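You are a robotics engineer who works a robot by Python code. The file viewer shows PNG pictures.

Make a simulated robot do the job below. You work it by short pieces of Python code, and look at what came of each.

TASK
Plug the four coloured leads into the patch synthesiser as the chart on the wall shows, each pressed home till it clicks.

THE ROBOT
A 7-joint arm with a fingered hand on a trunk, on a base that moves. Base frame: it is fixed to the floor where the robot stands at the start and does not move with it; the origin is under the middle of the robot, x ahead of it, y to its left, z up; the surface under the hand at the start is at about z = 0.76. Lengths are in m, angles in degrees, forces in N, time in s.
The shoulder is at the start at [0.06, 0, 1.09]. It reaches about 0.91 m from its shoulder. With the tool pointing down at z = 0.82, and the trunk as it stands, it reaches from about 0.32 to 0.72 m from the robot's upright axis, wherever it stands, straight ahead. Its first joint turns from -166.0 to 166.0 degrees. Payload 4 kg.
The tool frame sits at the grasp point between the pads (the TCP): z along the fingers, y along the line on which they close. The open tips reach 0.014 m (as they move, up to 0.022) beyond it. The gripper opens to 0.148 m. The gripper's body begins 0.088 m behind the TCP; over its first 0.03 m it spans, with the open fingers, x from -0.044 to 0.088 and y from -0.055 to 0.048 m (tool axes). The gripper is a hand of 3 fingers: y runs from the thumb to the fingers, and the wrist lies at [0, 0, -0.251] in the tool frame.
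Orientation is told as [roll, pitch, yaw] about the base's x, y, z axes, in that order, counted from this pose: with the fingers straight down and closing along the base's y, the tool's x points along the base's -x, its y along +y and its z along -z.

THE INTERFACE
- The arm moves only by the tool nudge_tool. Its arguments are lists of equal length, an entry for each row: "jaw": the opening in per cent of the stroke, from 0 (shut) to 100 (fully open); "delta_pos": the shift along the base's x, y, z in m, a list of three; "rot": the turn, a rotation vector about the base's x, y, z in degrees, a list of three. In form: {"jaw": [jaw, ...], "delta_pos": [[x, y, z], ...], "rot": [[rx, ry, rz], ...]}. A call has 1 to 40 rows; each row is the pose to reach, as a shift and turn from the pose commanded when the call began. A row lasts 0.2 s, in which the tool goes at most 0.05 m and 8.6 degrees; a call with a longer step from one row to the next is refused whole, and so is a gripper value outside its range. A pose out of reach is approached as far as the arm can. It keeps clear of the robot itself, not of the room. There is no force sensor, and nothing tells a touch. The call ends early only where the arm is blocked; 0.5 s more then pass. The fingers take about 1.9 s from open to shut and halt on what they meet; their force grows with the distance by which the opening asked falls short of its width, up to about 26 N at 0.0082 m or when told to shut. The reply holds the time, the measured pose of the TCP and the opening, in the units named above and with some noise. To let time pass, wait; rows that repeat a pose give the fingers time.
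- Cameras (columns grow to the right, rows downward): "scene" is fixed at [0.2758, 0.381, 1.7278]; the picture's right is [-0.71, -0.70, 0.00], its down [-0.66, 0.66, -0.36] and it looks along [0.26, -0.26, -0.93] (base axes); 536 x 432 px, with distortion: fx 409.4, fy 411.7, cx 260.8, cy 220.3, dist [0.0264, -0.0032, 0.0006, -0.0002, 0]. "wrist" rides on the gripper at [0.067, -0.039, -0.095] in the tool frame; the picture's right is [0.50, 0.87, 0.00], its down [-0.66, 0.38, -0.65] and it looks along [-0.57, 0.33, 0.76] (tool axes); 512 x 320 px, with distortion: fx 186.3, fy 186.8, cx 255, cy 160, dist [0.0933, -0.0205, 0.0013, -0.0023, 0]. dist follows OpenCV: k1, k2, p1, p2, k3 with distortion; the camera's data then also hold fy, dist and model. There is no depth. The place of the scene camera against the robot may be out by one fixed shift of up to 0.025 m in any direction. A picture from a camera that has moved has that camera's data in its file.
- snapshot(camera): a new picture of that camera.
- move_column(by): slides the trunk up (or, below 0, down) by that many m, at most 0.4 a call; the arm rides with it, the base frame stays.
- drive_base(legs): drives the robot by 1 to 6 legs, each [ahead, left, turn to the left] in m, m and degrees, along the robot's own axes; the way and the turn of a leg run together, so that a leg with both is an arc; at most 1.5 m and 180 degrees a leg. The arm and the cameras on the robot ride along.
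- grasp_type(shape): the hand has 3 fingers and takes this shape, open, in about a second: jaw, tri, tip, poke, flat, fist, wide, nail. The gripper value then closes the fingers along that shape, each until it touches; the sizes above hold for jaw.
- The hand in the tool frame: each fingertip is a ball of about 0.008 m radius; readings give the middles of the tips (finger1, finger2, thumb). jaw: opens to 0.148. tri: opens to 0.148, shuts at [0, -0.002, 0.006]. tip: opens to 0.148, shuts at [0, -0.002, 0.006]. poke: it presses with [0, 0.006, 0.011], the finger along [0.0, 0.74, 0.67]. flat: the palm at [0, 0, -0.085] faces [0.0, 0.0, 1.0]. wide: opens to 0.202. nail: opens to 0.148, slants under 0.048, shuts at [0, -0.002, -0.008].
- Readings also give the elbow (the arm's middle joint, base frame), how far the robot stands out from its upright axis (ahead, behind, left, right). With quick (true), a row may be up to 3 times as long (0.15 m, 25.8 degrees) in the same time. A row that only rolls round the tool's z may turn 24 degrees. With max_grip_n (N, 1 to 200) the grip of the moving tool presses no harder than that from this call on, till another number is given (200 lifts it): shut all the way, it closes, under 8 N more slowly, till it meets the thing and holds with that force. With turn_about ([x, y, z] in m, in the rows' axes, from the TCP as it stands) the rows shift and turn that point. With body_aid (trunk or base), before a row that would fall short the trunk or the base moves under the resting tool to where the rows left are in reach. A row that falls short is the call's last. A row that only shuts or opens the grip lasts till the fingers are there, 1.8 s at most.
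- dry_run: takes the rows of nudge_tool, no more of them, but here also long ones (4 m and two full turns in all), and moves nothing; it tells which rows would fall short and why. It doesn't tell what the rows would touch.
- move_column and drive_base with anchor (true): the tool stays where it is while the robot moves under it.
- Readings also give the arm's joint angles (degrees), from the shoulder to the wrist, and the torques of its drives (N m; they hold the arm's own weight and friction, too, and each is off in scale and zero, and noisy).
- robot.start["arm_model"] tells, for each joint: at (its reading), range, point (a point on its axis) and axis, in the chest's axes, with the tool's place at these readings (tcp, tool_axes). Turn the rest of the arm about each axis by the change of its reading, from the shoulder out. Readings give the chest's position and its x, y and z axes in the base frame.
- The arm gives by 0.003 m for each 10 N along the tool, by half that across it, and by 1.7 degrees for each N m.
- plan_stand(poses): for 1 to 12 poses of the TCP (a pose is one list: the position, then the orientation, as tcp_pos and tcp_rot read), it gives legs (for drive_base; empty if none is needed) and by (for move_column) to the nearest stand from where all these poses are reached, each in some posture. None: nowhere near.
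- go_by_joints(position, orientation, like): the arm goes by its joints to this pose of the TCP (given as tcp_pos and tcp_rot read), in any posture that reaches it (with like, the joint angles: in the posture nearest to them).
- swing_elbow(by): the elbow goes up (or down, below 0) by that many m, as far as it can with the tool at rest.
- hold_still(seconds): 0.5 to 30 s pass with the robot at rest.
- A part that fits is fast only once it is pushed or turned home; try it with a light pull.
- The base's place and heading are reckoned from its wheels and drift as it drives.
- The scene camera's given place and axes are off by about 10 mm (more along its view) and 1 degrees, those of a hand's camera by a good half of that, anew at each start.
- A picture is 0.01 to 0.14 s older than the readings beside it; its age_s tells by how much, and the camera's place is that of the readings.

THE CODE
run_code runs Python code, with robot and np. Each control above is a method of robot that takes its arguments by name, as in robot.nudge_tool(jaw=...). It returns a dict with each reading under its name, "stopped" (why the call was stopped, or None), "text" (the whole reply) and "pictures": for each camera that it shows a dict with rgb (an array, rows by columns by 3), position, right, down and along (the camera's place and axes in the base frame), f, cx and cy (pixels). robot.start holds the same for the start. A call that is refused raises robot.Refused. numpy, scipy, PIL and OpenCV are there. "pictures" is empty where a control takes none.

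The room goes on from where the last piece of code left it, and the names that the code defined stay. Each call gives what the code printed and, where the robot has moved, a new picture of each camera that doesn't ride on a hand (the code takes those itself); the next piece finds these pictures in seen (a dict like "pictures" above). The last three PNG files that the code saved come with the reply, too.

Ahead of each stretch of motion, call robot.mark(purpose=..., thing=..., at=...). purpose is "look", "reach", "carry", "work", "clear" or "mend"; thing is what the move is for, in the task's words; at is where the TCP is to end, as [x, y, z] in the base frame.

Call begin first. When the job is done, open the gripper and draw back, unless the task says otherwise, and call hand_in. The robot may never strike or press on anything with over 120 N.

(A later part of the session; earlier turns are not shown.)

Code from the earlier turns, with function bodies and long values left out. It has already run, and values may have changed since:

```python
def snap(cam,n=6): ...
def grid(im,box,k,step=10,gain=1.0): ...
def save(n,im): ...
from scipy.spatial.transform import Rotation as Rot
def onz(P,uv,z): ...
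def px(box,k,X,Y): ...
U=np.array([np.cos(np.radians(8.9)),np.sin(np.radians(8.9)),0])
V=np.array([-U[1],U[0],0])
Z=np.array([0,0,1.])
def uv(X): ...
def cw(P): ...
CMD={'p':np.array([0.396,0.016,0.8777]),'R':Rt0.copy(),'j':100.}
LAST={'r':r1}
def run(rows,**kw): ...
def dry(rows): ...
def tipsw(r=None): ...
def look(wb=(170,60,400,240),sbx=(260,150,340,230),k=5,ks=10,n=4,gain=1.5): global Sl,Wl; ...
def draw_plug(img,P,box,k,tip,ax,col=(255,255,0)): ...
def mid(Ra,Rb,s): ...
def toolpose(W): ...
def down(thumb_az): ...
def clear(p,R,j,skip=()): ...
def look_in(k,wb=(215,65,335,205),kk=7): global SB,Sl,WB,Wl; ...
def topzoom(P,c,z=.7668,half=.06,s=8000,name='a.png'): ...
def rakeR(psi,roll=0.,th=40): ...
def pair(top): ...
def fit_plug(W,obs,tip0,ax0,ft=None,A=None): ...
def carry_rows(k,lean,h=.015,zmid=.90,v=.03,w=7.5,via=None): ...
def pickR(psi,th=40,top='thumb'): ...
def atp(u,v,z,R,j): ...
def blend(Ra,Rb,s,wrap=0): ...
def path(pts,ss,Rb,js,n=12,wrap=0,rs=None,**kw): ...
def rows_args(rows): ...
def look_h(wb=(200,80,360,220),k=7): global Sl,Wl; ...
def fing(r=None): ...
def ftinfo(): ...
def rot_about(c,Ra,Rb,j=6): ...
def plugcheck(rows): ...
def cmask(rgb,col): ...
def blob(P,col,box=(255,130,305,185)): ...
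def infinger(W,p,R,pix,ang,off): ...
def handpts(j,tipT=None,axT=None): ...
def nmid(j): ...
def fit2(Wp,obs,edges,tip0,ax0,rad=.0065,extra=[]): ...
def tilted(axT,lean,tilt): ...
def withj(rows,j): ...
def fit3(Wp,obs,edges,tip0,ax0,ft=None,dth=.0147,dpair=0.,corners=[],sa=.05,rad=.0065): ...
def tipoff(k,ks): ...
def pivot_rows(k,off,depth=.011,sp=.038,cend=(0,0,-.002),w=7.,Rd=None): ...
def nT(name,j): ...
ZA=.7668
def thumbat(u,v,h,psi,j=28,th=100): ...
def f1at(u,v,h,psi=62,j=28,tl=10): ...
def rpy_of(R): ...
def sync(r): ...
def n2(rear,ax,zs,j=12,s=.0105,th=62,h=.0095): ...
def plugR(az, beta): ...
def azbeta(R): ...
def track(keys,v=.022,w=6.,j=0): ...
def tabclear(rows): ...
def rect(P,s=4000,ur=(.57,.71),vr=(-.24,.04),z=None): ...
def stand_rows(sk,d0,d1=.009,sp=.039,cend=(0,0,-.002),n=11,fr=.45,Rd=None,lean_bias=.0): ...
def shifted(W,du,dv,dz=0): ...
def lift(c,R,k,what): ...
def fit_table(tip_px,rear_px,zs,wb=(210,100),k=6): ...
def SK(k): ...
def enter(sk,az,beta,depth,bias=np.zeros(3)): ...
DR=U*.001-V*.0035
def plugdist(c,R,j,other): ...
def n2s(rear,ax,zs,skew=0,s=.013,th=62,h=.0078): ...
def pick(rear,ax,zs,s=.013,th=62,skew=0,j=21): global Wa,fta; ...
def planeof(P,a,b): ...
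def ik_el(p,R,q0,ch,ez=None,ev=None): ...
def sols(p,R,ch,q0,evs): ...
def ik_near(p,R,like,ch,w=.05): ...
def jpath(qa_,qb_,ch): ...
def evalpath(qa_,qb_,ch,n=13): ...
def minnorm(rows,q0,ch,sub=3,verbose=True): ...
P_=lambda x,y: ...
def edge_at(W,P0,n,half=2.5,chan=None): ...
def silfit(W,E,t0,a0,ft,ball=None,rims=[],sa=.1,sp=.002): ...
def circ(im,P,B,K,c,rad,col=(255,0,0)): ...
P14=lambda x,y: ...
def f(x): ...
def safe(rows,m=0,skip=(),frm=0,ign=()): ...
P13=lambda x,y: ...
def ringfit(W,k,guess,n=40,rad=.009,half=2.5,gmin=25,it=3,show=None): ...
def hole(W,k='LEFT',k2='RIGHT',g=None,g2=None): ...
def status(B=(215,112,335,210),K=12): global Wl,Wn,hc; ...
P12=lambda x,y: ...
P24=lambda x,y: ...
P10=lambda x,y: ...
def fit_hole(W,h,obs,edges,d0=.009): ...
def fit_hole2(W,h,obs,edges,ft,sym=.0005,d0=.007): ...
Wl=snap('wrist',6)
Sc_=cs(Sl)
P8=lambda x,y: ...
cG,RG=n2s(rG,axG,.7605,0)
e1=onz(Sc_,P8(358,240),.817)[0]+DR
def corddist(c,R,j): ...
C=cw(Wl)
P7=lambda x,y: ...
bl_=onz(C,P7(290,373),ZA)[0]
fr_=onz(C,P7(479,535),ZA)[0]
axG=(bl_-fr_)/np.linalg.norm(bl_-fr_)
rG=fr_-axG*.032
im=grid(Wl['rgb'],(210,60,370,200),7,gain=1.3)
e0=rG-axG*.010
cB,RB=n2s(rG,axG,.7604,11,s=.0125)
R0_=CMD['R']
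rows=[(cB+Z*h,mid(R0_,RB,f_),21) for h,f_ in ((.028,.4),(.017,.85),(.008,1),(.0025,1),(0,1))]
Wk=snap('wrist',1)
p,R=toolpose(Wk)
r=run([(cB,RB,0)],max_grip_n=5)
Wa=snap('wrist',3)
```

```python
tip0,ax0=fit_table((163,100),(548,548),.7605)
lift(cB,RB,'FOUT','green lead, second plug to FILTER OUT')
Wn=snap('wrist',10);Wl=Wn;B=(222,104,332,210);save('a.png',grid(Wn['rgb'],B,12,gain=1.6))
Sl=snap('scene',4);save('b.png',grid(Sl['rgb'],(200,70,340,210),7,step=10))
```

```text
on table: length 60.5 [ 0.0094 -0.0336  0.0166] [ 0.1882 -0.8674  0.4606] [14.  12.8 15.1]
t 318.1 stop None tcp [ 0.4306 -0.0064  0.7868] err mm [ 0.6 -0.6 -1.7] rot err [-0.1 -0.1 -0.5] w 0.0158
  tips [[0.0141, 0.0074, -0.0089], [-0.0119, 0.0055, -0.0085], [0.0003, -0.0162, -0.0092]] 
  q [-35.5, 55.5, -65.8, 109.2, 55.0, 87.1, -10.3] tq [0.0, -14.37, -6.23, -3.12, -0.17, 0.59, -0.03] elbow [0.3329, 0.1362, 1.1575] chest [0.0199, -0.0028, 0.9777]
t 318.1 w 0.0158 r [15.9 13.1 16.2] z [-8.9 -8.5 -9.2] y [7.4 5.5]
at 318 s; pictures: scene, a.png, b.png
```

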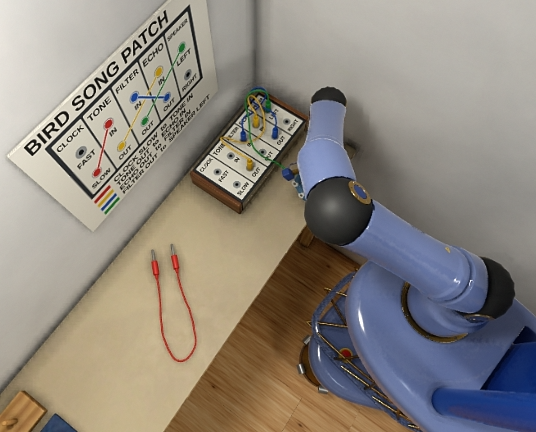

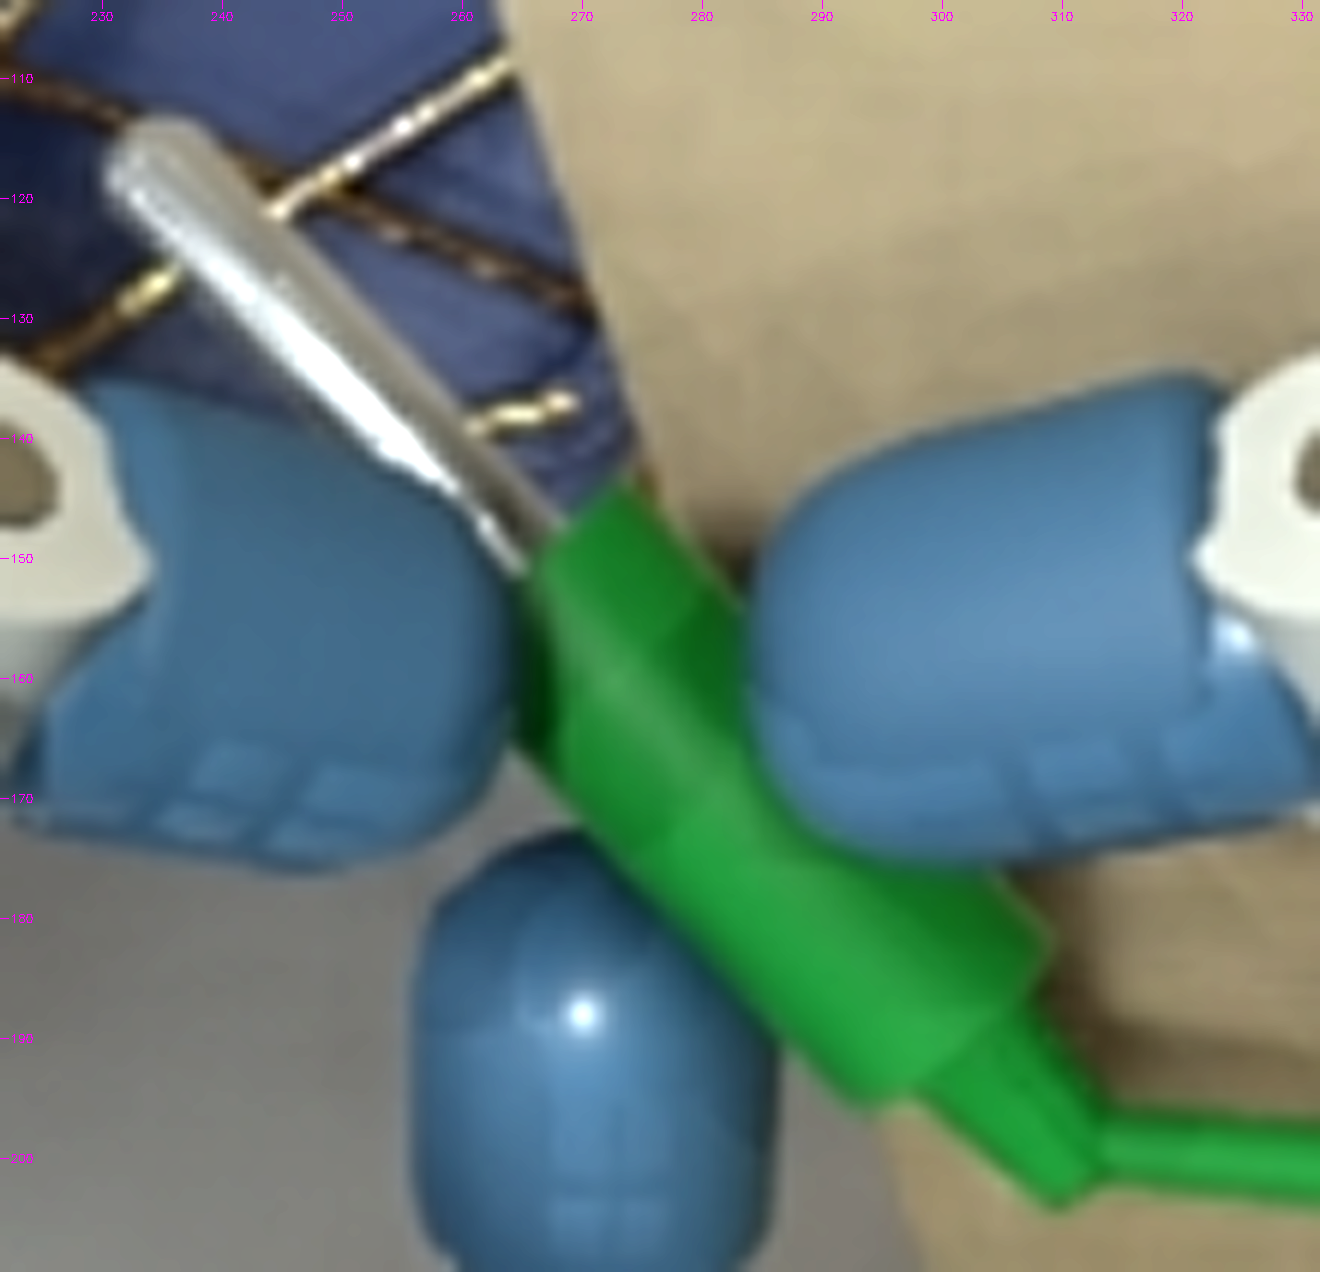

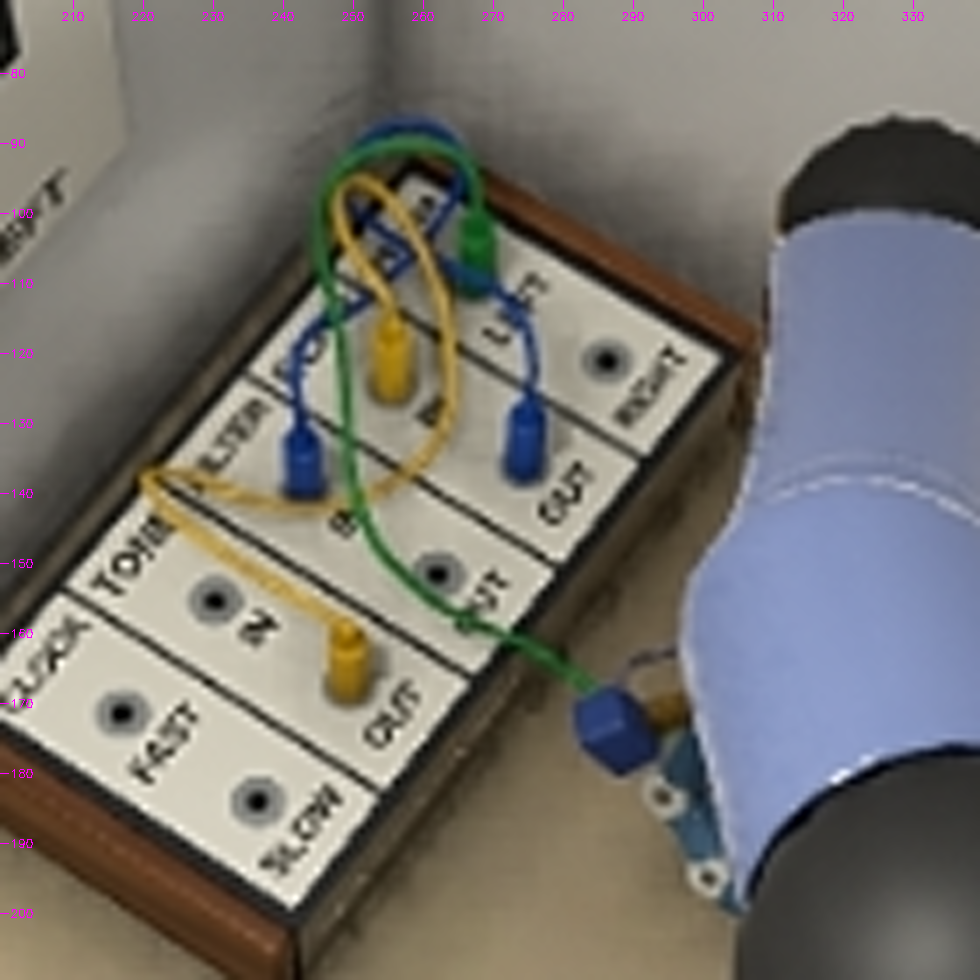

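```python
def autofit(W,B,K,pin,han,ball,rims,t0,a0,nrm=(-.72,.69),sa=.1,sp=.002,half=1.5,draw=True):
    Pp=lambda a:px(B[:2],K,*a);E=[];d=[]
    for L,r0 in ((pin,.003),(han,.0065)):
        for a in L:
            e,g=edge_at(W,Pp(a),np.array(nrm),half=half);d.append((round(float((e-Pp(a))@np.array(nrm)),2),round(g)));E.append((e,r0,0,0))
    print(d);ft=np.array(LAST['r']['fingertips'])
    t,a=silfit(W,E,t0,a0,ft,ball=[Pp(b) for b in ball],rims=[(Pp(x),s,rad,sg) for x,s,rad,sg in rims],sa=sa,sp=sp)
    print('dist',(np.linalg.norm(np.cross(ft-t,a),axis=1)*1000).round(1),'s',((t-ft)@a*1000).round(1))
    if draw:
        p,R=toolpose(W);im=grid(W['rgb'],B,K,gain=1.6);draw_plug(im,cw(W),B[:2],K,p+R@t,R@a);save('a.png',im)
    return t,a
tipT,axT=autofit(Wn,B,12,[(350,293),(410,360),(520,483),(225,315),(290,385)],[(660,515),(705,568),(1010,893),(550,783),(800,1047),(830,1077)],[(103,180),(165,118),(125,135)],[((590,508),.030,.0065,.0004),((975,1040),.0616,.0065,.0003)],tip0,ax0)
print(azbeta(CMD['R']))
sk=SK('FOUT');print(uv(sk))
for az_ in (170,178,186,194):
  for b_ in (76,80):
    Ri=plugR(az_,b_);print(az_,b_,'thumb az',round(np.degrees(np.arctan2(*(-Ri[:2,1])[::-1]))%360),{k:(round(v[0]*1000),v[1]) for k,v in clear(sk-Z*.005-Ri@tipT,Ri,0).items() if v[0]<.03})
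for ta in (180,185,190,195): print(ta,{k:(round(v[0]*1000),v[1]) for k,v in clear(sk+Z*.008,down(ta),0).items() if v[0]<.03})
```

```text
[(-0.34, 48), (-0.55, 41), (-0.71, 39), (-0.81, 101), (-1.07, 127), (-0.25, 39), (-0.69, 23), (-0.55, 24), (0.19, 44), (0.24, 27), (0.59, 34)]
tip [ 0.0074 -0.0332  0.0181] ax [ 0.1186 -0.8456  0.5204] res [-2.3 -1.7 -1.5 -2.9 -4.3  0.8  1.7  2.6  3.   0.4  1.1  2.8 -1.4  0.2  1.3 -0.4 -1.5] sd [0.4 0.2 0.7] moved [-2.   0.4  1.5]
dist [12.6 13.8 14.8] s [47.5 48.8 29.4]
(np.float64(127.54044190144542), np.float64(3.5841574125940614))
[ 0.6024 -0.0998  0.8149]
170 76 thumb az 181 {'box': (14, 13), 'EOUT': (10, 7), 'TOUT': (18, 2)}
170 80 thumb az 182 {'box': (12, 13), 'EOUT': (11, 7), 'TOUT': (15, 2)}
178 76 thumb az 189 {'box': (14, 13), 'EOUT': (11, 7), 'TOUT': (15, 2)}
178 80 thumb az 190 {'box': (12, 13), 'EOUT': (11, 7), 'TOUT': (14, 2)}
186 76 thumb az 197 {'box': (14, 13), 'EOUT': (14, 7), 'TOUT': (14, 2)}
186 80 thumb az 198 {'box': (12, 13), 'EOUT': (13, 7), 'TOUT': (13, 2)}
194 76 thumb az 205 {'box': (14, 13), 'EOUT': (17, 7), 'TOUT': (13, 2)}
194 80 thumb az 206 {'box': (12, 14), 'EOUT': (15, 7), 'TOUT': (14, 2)}
180 {'box': (7, 0), 'FIN': (27, 2), 'EIN': (20, 9), 'EOUT': (4, 8), 'TOUT': (22, 2)}
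185 {'box': (7, 0), 'EIN': (16, 9), 'EOUT': (8, 8), 'TOUT': (18, 2)}
190 {'box': (7, 0), 'EIN': (12, 9), 'EOUT': (11, 8), 'TOUT': (13, 3)}
195 {'box': (7, 0), 'EIN': (8, 9), 'EOUT': (15, 8), 'TOUT': (9, 3)}
at 318 s; pictures: a.png
```

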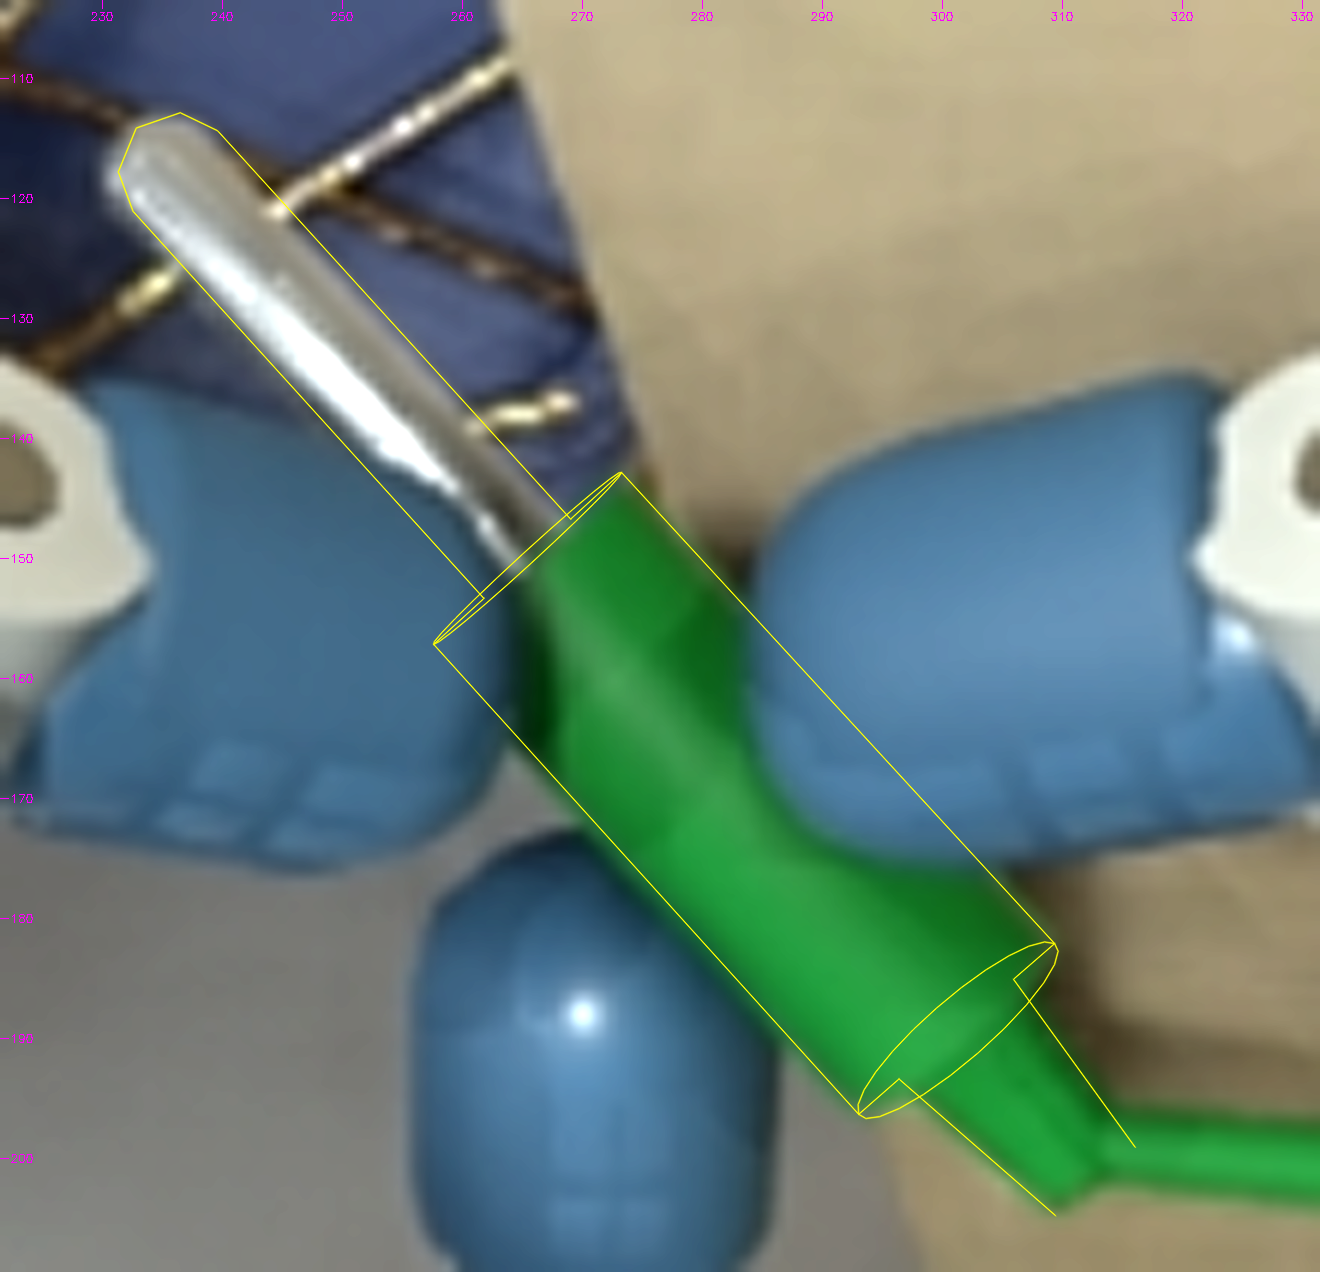

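```python
def carry(keys,v=.025,w=6.5):
    az0,b0=azbeta(CMD['R']);az0=keys[0][1]+((az0-keys[0][1]+180)%360-180)
    rows=track([(CMD['p'],az0,b0)]+keys,v=v,w=w)
    dR=Rot.from_matrix(plugR(az0,b0).T@CMD['R']).as_rotvec();n=len(rows)
    rows=[(p,R@Rot.from_rotvec(dR*max(0,1-(i+1)/(n*.6))).as_matrix(),j) for i,(p,R,j) in enumerate(rows)]
    Rs=Rot.from_matrix(np.array([CMD['R']]+[r_[1] for r_ in rows]));print('max turn',np.degrees((Rs[1:]*Rs[:-1].inv()).magnitude()).max().round(1),'roll fix',np.degrees(np.linalg.norm(dR)).round(1))
    return rows
UV=lambda u_,v_,z_:U*u_+V*v_+Z*z_
AZ=178;Ri=plugR(AZ,81);ti=sk+Z*.014-Ri@tipT;print(uv(ti))
rows=carry([(UV(.44,-.06,.85),150,12),(UV(.49,-.045,.90),172,38),(UV(.565,-.07,.91),AZ,68),(ti+Z*.022-U*.003+V*.004,AZ,80),(ti,AZ,81)])
safe(rows,8,frm=1);plugcheck(rows);dry(rows)
q=np.radians(LAST['r']['joint angles']);ch=np.array(LAST['r']['chest position']);o=minnorm(rows,q,ch)
```

```text
[ 0.6099 -0.104   0.8664]
max turn 6.8 roll fix 3.7
rows 19 {'table': (32, 0, 6), 'back': (129, 18, 1), 'right': (73, 0, 20), 'box': (30, 18, 14), 'FIN': (39, 18, 0), 'LEFT': (85, 18, 7), 'EIN': (52, 18, 7), 'EOUT': (24, 18, 7), 'TOUT': (28, 18, 1)}
plug clearance [30, 45, 61, 74, 84, 93, 101, 107, 103, 97, 91, 84, 74, 61, 49, 36, 37, 21, 11]
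every row is in reach
fingertips at the last pose, as now bent (base frame): [[0.616, 0.006, 0.875], [0.617, -0.02, 0.877], [0.602, -0.011, 0.859]]
   [-37.  54. -66. 109.  53.  87. -11.] [0.344 0.087 1.162]
   [-46.  49. -71. 106.  45.  85. -17.] [0.308 0.113 1.192]
   [-57.  42. -77. 108.  41.  77. -24.] [0.26  0.135 1.221]
   [-69.  36. -84. 114.  42.  62. -31.] [0.209 0.143 1.247]
   [-75.  30. -85. 122.  50.  39. -43.] [0.179 0.125 1.269]
   [-58.  20. -63. 127.  95.  14. -91.] [0.189 0.063 1.288]
   [ -57.   40.  -68.  129.  130.   34. -115.] [0.256 0.129 1.227]
   [ -57.   40.  -68.  129.  130.   34. -115.] [0.256 0.129 1.227]
at 318 s; pictures: scene
```

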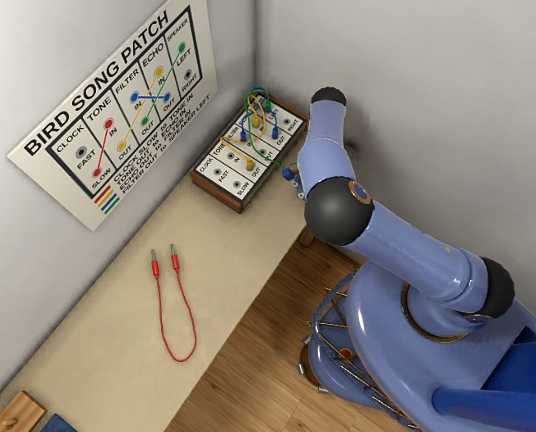

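```python
robot.mark(purpose='carry',thing='green lead, second plug to FILTER OUT',at=[float(x) for x in ti])
r=run(rows);fing()
Wn=snap('wrist',10);Wl=Wn;B=(205,90,332,210);save('a.png',grid(Wn['rgb'],B,11,gain=1.6));save('b.png',grid(Wn['rgb'],(0,0,512,320),2,step=40,gain=1.2))
Sl=snap('scene',4);save('c.png',grid(Sl['rgb'],(190,70,330,210),7,step=10))
```

```text
t 322.5 stop None tcp [ 0.6187 -0.0095  0.8652] err mm [ 0.  -1.1 -1.2] rot err [ 0.3  0.3 -0.3] w 0.0133
  tips [[0.0129, 0.0061, -0.0084], [-0.0124, 0.006, -0.0085], [0.0005, -0.0148, -0.0075]] 
  q [-53.1, 35.7, -63.2, 128.6, 132.4, 30.1, -121.0] tq [0.03, -9.75, -4.33, -4.3, 0.46, 0.39, -0.01] elbow [0.2308, 0.1447, 1.2427] chest [0.0197, -0.0029, 0.9781]
t 322.5 w 0.0133 r [14.3 13.8 14.8] z [-8.4 -8.5 -7.5] y [6.1 6. ]
at 323 s; pictures: scene, a.png, b.png, c.png
```

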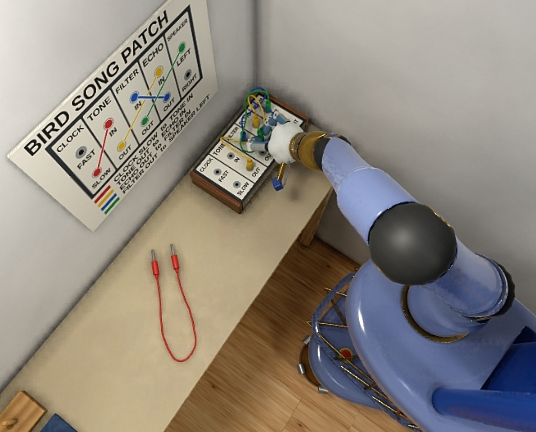

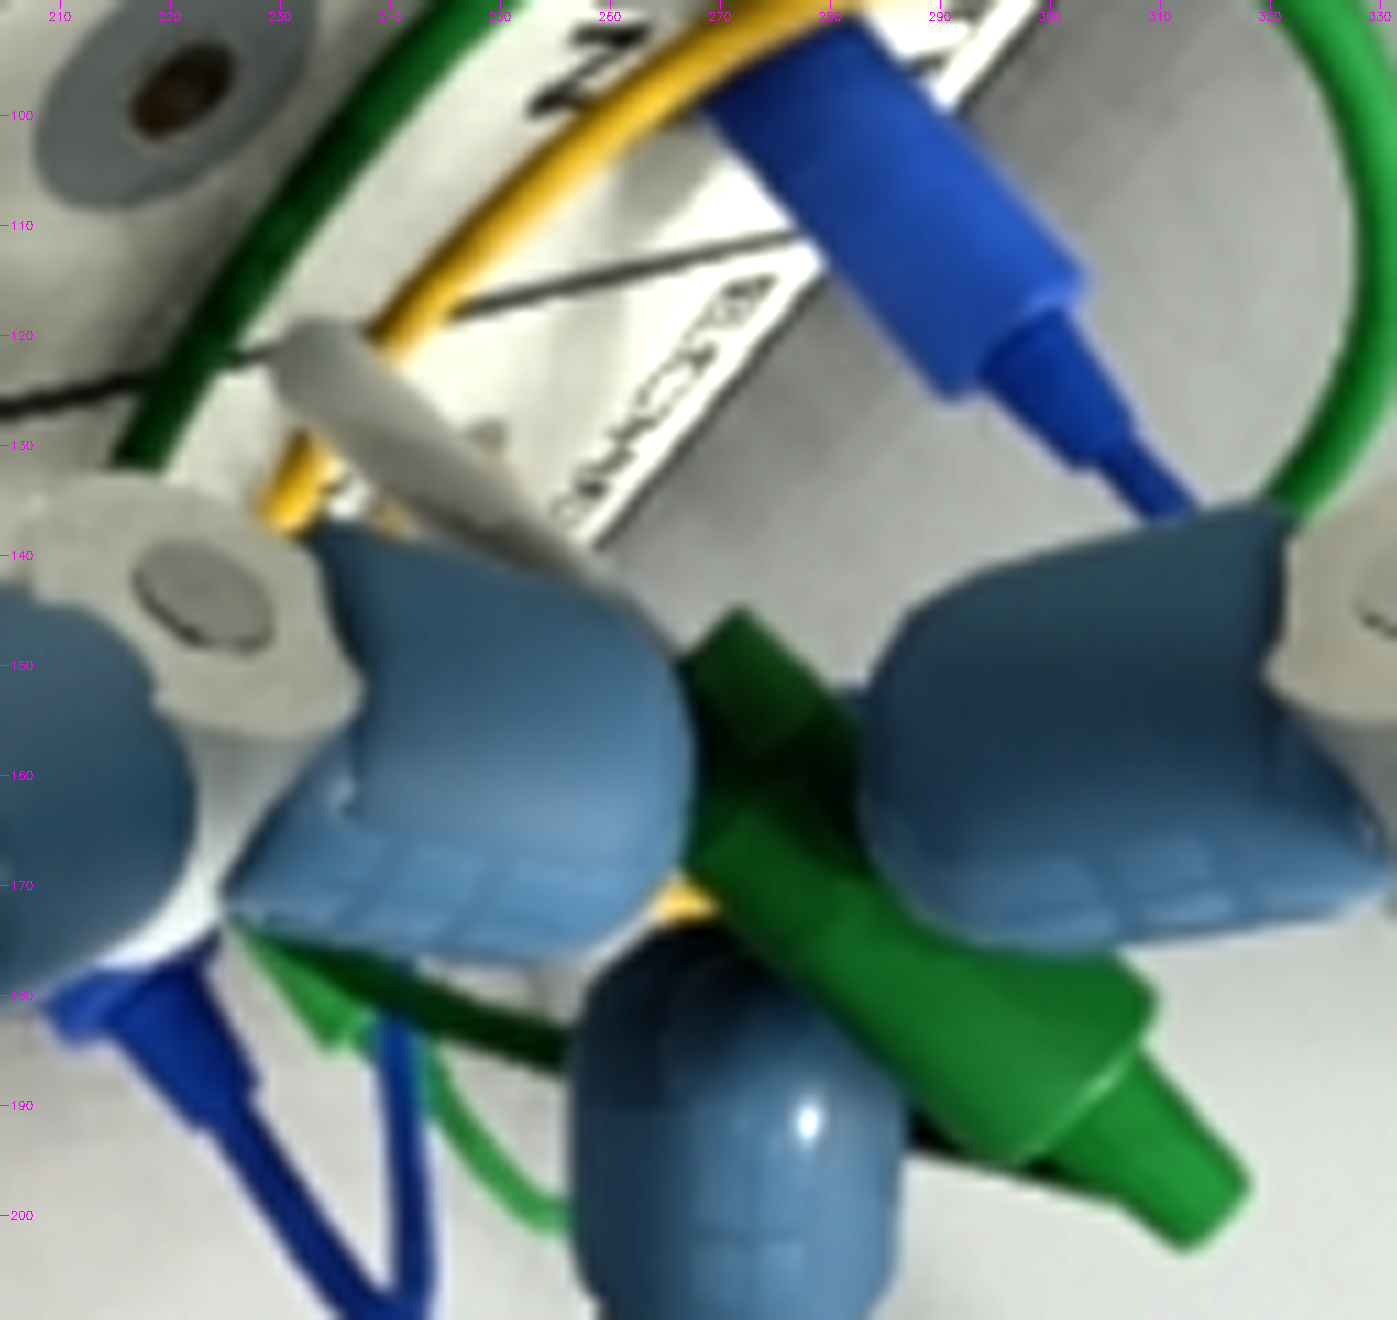

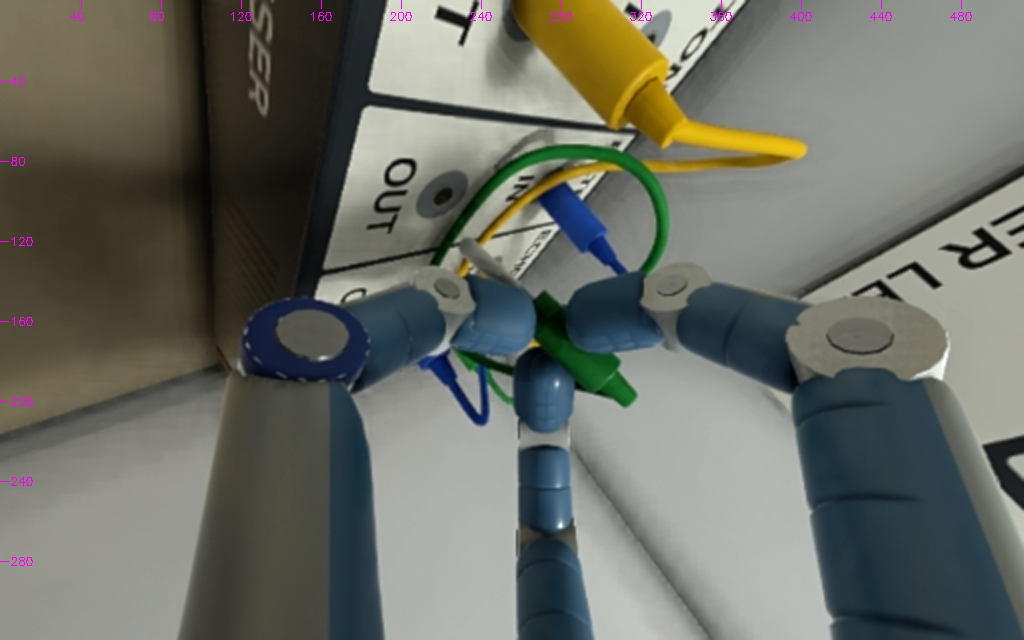

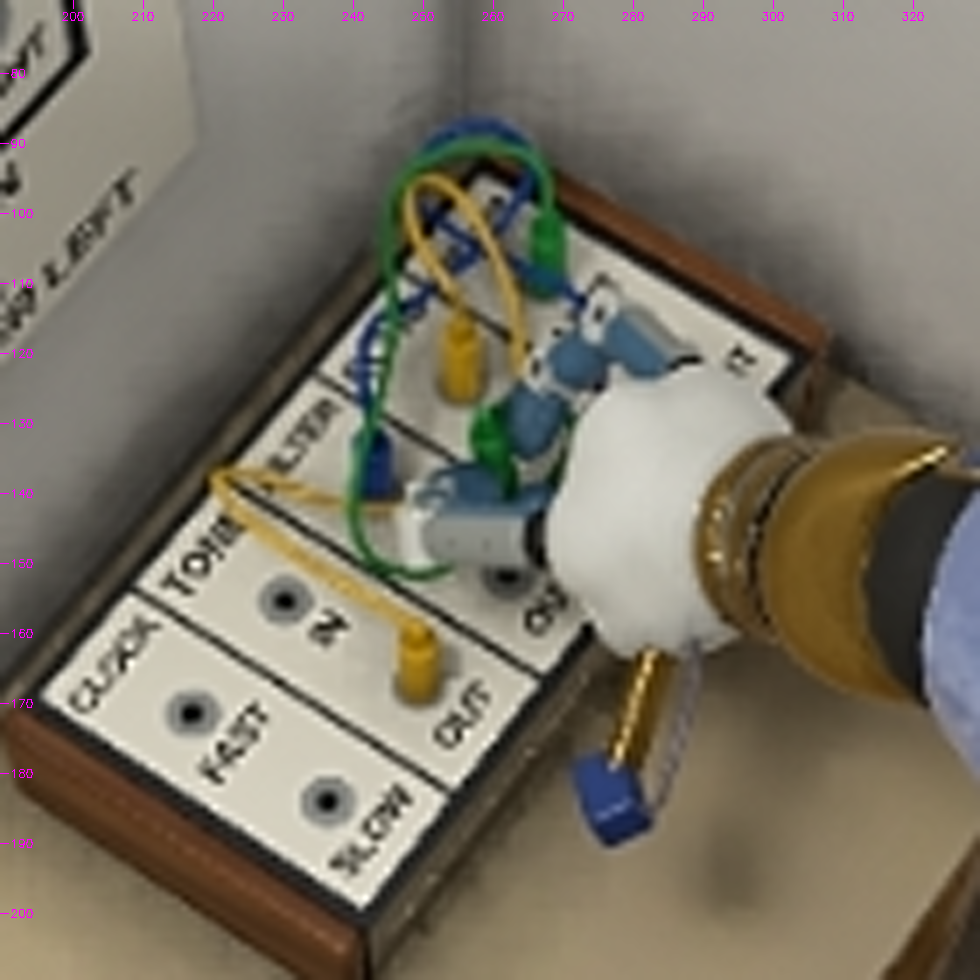

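```python
t_old,a_old=tipT.copy(),axT.copy()
tipT,axT=autofit(Wn,B,11,[(425,390),(445,410),(530,497),(345,465),(365,483)],[(775,638),(815,675),(1130,965),(700,895),(935,1105),(975,1138)],[(268,368),(325,317),(285,335)],[((710,632),.030,.0065,.0004),((1085,1105),.0616,.0065,.0003)],np.array([.002,-.033,.016]),np.array([.03,-.87,.49]),nrm=(-.68,.73),sa=.15,sp=.003)
cF,rF,pts=ringfit(Wn,'FOUT',SK('FOUT'),rad=.0096,half=3.5)
p,R=toolpose(Wn);C=cw(Wn);hc=C['position']+(cF-C['position'])*(.5+.5*.00955/rF)
print('hole',uv(hc),'ball-hole',(uv(p+R@(tipT-axT*.003)-hc)*1000).round(1),'axis',uv(R@axT).round(3),'pic-cmd',(uv(p-CMD['p'])*1000).round(1),azbeta(CMD['R']))
Pp=lambda x,y:px(B[:2],11,x,y)
print('cord on panel',(uv(onz(C,np.array([Pp(450,20),Pp(330,160),Pp(220,310),Pp(140,450)]),.817)-hc)*1000).round(0))
```

```text
[(0.57, 56), (0.53, 63), (0.4, 37), (-0.38, 62), (-0.17, 65), (-0.06, 77), (-0.1, 87), (0.13, 95), (-0.01, 100), (1.13, 29), (1.22, 22)]
tip [ 0.0024 -0.0325  0.019 ] ax [ 0.028  -0.8462  0.5321] res [-0.6 -0.7 -1.9 -1.4 -0.8  1.4  1.8  2.   1.3  1.6  0.4  0.6  0.2 -0.3  0.8 -0.2 -2.1] sd [0.4 0.2 0.6] moved [0.4 0.5 3. ]
dist [12.1 13.8 13.1] s [47.  47.6 29.1]
FOUT n 37 centre uv [ 0.6039 -0.101   0.8149] r 9.66 rms 0.1
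hole [ 0.6034 -0.1006  0.8153] ball-hole [ 0.7 -5.2 17. ] axis [-0.159 -0.058 -0.986] pic-cmd [ 0.7 -1.3  0. ] (np.float64(-149.27343354625643), np.float64(80.43403881995022))
cord on panel [[ 18.   5.   2.]
 [ 14.  -6.   2.]
 [ 12. -19.   2.]
 [ 11. -33.   2.]]
at 323 s; pictures: a.png
```

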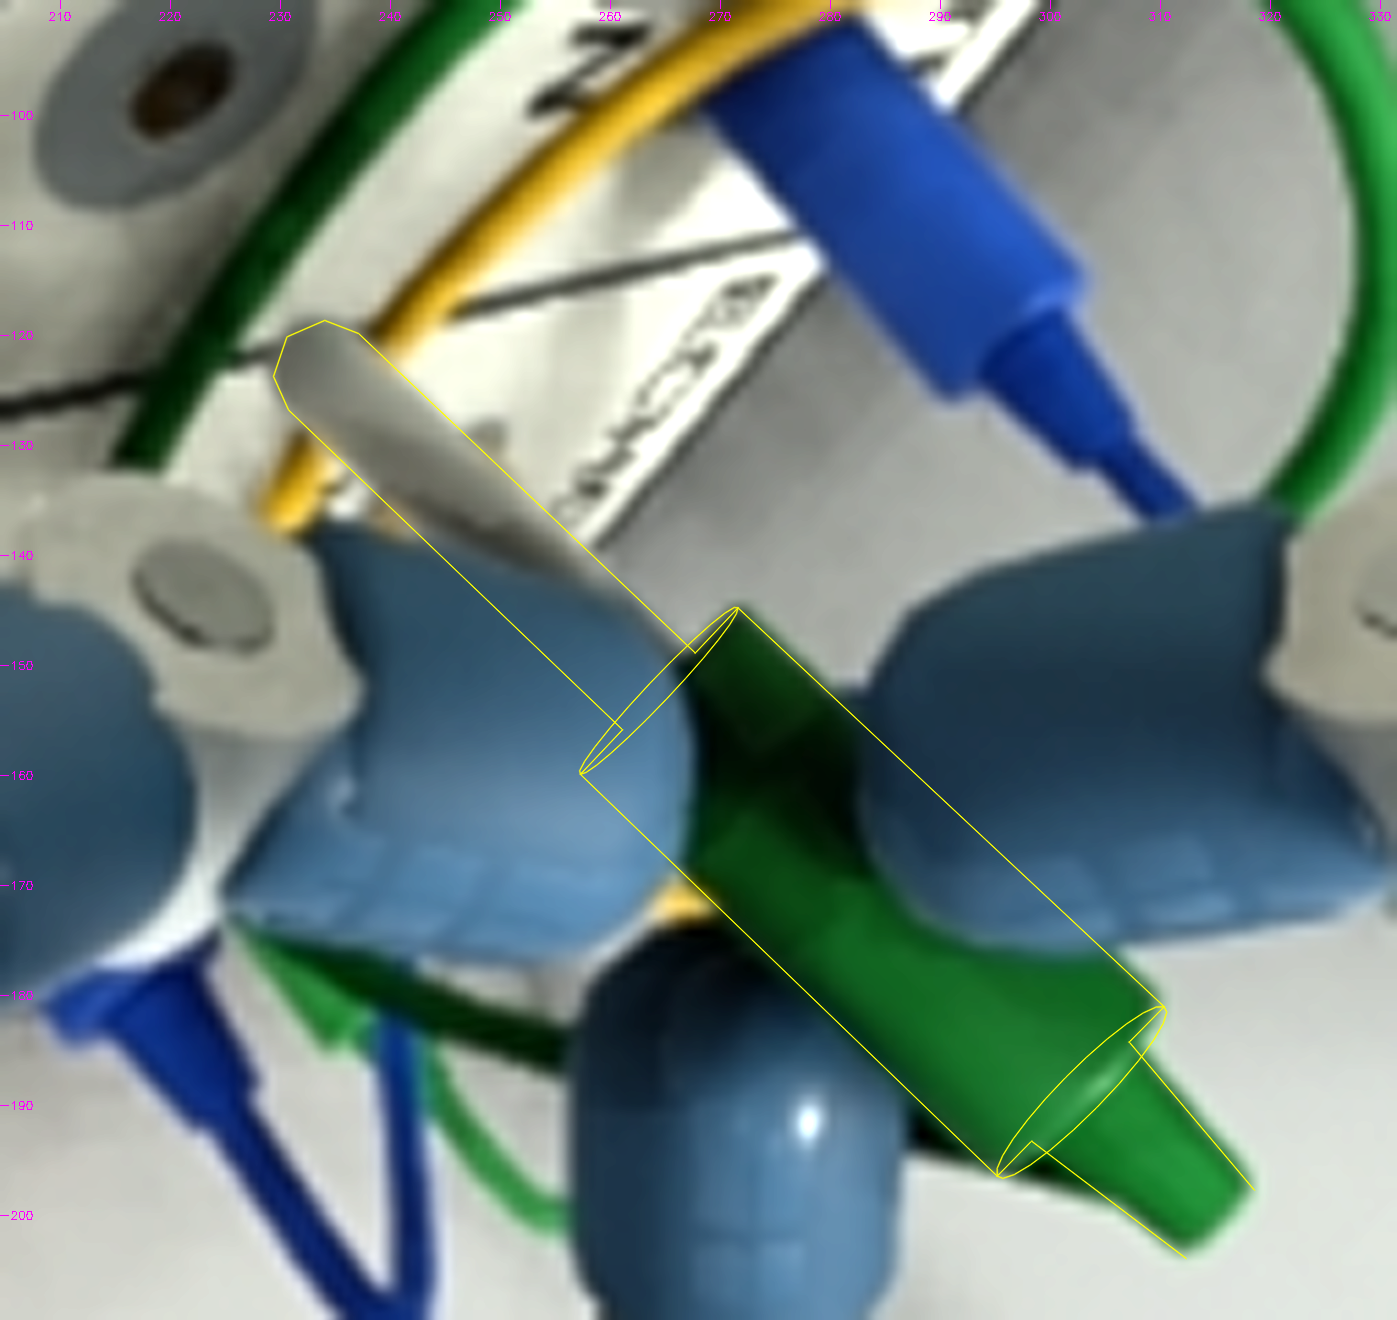

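```python
tipT=tipT+np.array([-.0005,0,.0008]);ballT=tipT-axT*.003
sk=hc-(p-CMD['p'])*.6
def Rfor(thumb_az,beta):
    best=min(np.arange(thumb_az-40,thumb_az+40,.5),key=lambda a:abs((np.degrees(np.arctan2(*(-plugR(a,beta)[:2,1])[::-1]))-thumb_az+180)%360-180));return plugR(best,beta),best
Ri,AZ=Rfor(189,88);print(AZ,np.degrees(Rot.from_matrix(Ri@CMD['R'].T).as_rotvec()).round(1))
safe([(sk-Z*.0085-Ri@tipT,Ri,0)],2)
b0_=CMD['p']+CMD['R']@ballT;b1_=sk+Z*.0052
rows=[]
for f_,g_ in ((.35,.2),(.8,.6),(1,1)):
    R_=mid(CMD['R'],Ri,f_);b=b0_+(b1_-b0_)*np.array([f_,f_,g_]);rows.append((b-R_@ballT,R_,0))
safe(rows,3)
robot.mark(purpose='work',thing='green plug into FILTER OUT',at=[float(x) for x in sk-Z*.008-Ri@tipT])
r=run(rows);fing()
def status1(k,B=(210,100,332,210),K=11,g=None):
    global Wn,Wl,hc,p,R
    Wn=snap('wrist',10);Wl=Wn;p,R=toolpose(Wn);C=cw(Wn)
    try:
        g=hc.copy() if g is None else g;g[2]=.8149
        c_,r_,pts=ringfit(Wn,k,g,rad=.0096,half=2.5);hc=C['position']+(c_-C['position'])*(.5+.5*.00955/r_)
    except Exception as e: print(e)
    print('hole',uv(hc),'ball-hole',(uv(p+R@(tipT-axT*.003)-hc)*1000).round(1),'pic-cmd',(uv(p-CMD['p'])*1000).round(1))
    im=grid(Wn['rgb'],B,K,gain=1.7);draw_plug(im,C,B[:2],K,p+R@tipT,R@axT)
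    for rad in (.0036,.0095): circ(im,C,B,K,hc,rad)
    save('a.png',im);save('b.png',grid(Wn['rgb'],(212,104,256,144),22,gain=2.0,step=5))
status1('FOUT')
```

```text
185.5 [ 5.  -6.1  3.8]
rows 1 {'table': (52, 0, 15), 'back': (139, 0, 1), 'right': (120, 0, 9), 'box': (6, 0, 13), 'FIN': (44, 0, 0), 'LEFT': (85, 0, 8), 'EIN': (51, 0, 7), 'EOUT': (11, 0, 7), 'TOUT': (14, 0, 2)}
rows 3 {'table': (63, 2, 15), 'back': (133, 0, 1), 'right': (120, 2, 9), 'box': (15, 2, 14), 'FIN': (41, 0, 0), 'LEFT': (86, 0, 7), 'EIN': (53, 0, 7), 'EOUT': (16, 2, 7), 'TOUT': (21, 2, 1)}
t 323.6 stop None tcp [ 0.6125 -0.0061  0.8549] err mm [-0.5 -0.1 -0.6] rot err [ 0.4  0.1 -0.4] w 0.0132
  tips [[0.0136, 0.006, -0.0091], [-0.0124, 0.006, -0.0085], [-0.001, -0.015, -0.0091]] 
  q [-49.2, 40.8, -62.6, 133.5, 141.5, 48.3, -127.8] tq [0.64, -10.39, -4.5, -3.62, 0.45, 0.59, -0.02] elbow [0.2567, 0.1557, 1.2225] chest [0.0198, -0.0027, 0.9781]
t 323.6 w 0.0132 r [14.9 13.8 15. ] z [-9.1 -8.5 -9.1] y [6. 6.]
FOUT n 36 centre uv [ 0.6034 -0.1005  0.8149] r 9.62 rms 0.2
hole [ 0.6031 -0.1002  0.8151] ball-hole [0.1 0.4 5. ] pic-cmd [ 0.2 -0.2 -0.4]
at 324 s; pictures: scene, a.png, b.png
```

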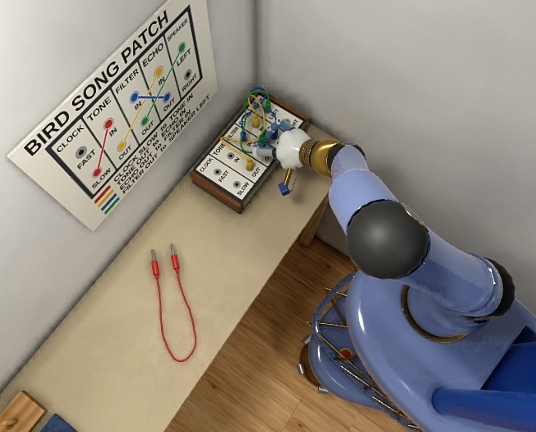

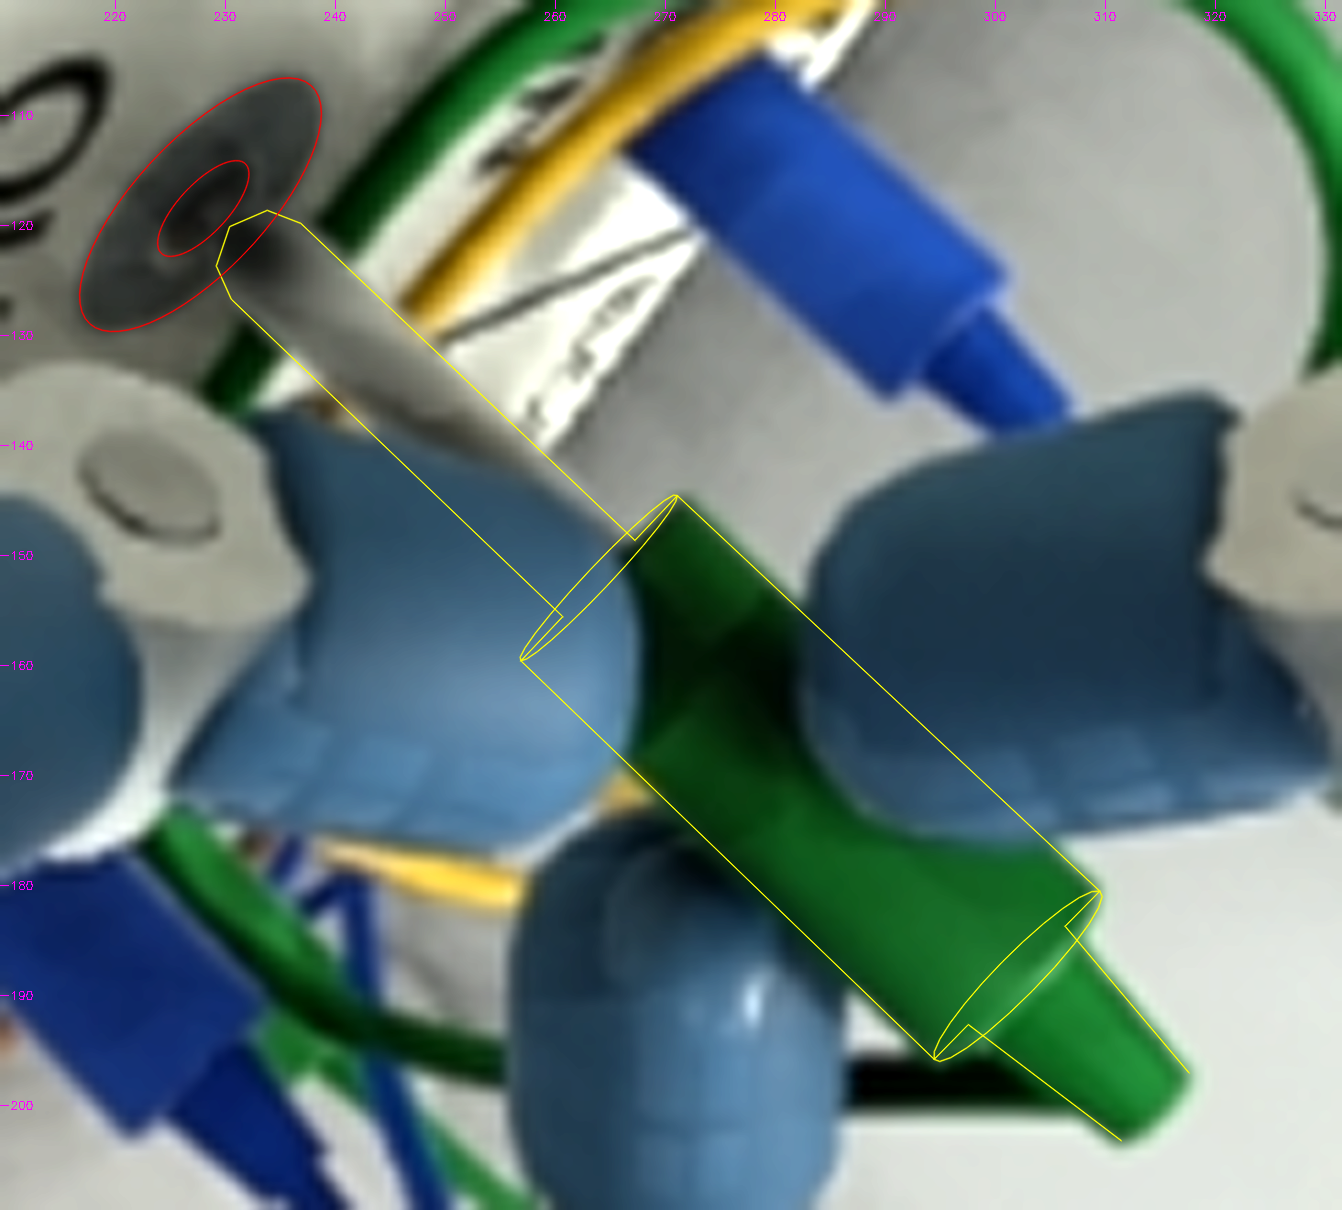

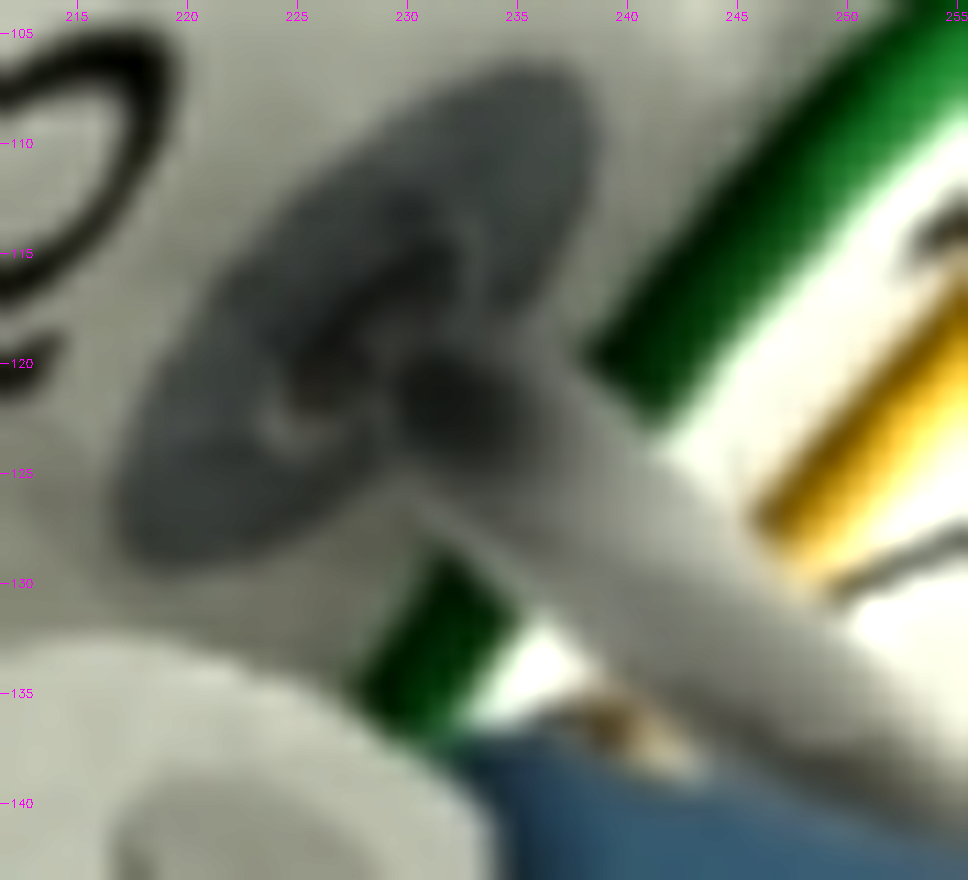

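```python
p0_=CMD['p'].copy();R_=CMD['R']
rows=[(p0_-V*.0002-U*.0001-Z*d_,R_,0) for d_ in (.0025,.005,.008,.0105)]
safe(rows,3)
r=run(rows);fing();status1('FOUT')
```

```text
rows 4 {'table': (52, 3, 15), 'back': (139, 0, 1), 'right': (119, 0, 9), 'box': (6, 3, 13), 'FIN': (44, 1, 0), 'LEFT': (85, 3, 8), 'EIN': (51, 3, 7), 'EOUT': (11, 3, 7), 'TOUT': (14, 3, 2)}
t 324.8 stop None tcp [ 0.613  -0.0059  0.8453] err mm [0.1 0.3 0.3] rot err [ 0.4  0.2 -0.2] w 0.013
  tips [[0.0131, 0.0068, -0.0078], [-0.0124, 0.006, -0.0085], [-0.0003, -0.0138, -0.0091]] 
  q [-48.4, 42.7, -61.5, 133.5, 143.0, 49.7, -128.1] tq [0.35, -10.54, -3.88, -2.58, 0.14, 0.09, -0.02] elbow [0.2658, 0.1542, 1.2136] chest [0.0196, -0.0027, 0.9781]
t 324.8 w 0.013 r [14.8 13.8 13.8] z [-7.8 -8.5 -9.1] y [6.8 6. ]
FOUT n 32 centre uv [ 0.6019 -0.0995  0.8149] r 9.37 rms 0.6
hole [ 0.6028 -0.1002  0.8145] ball-hole [ 0.5 -0.1 -5.5] pic-cmd [ 0.4 -0.4 -0.9]
at 325 s; pictures: scene, a.png, b.png
```

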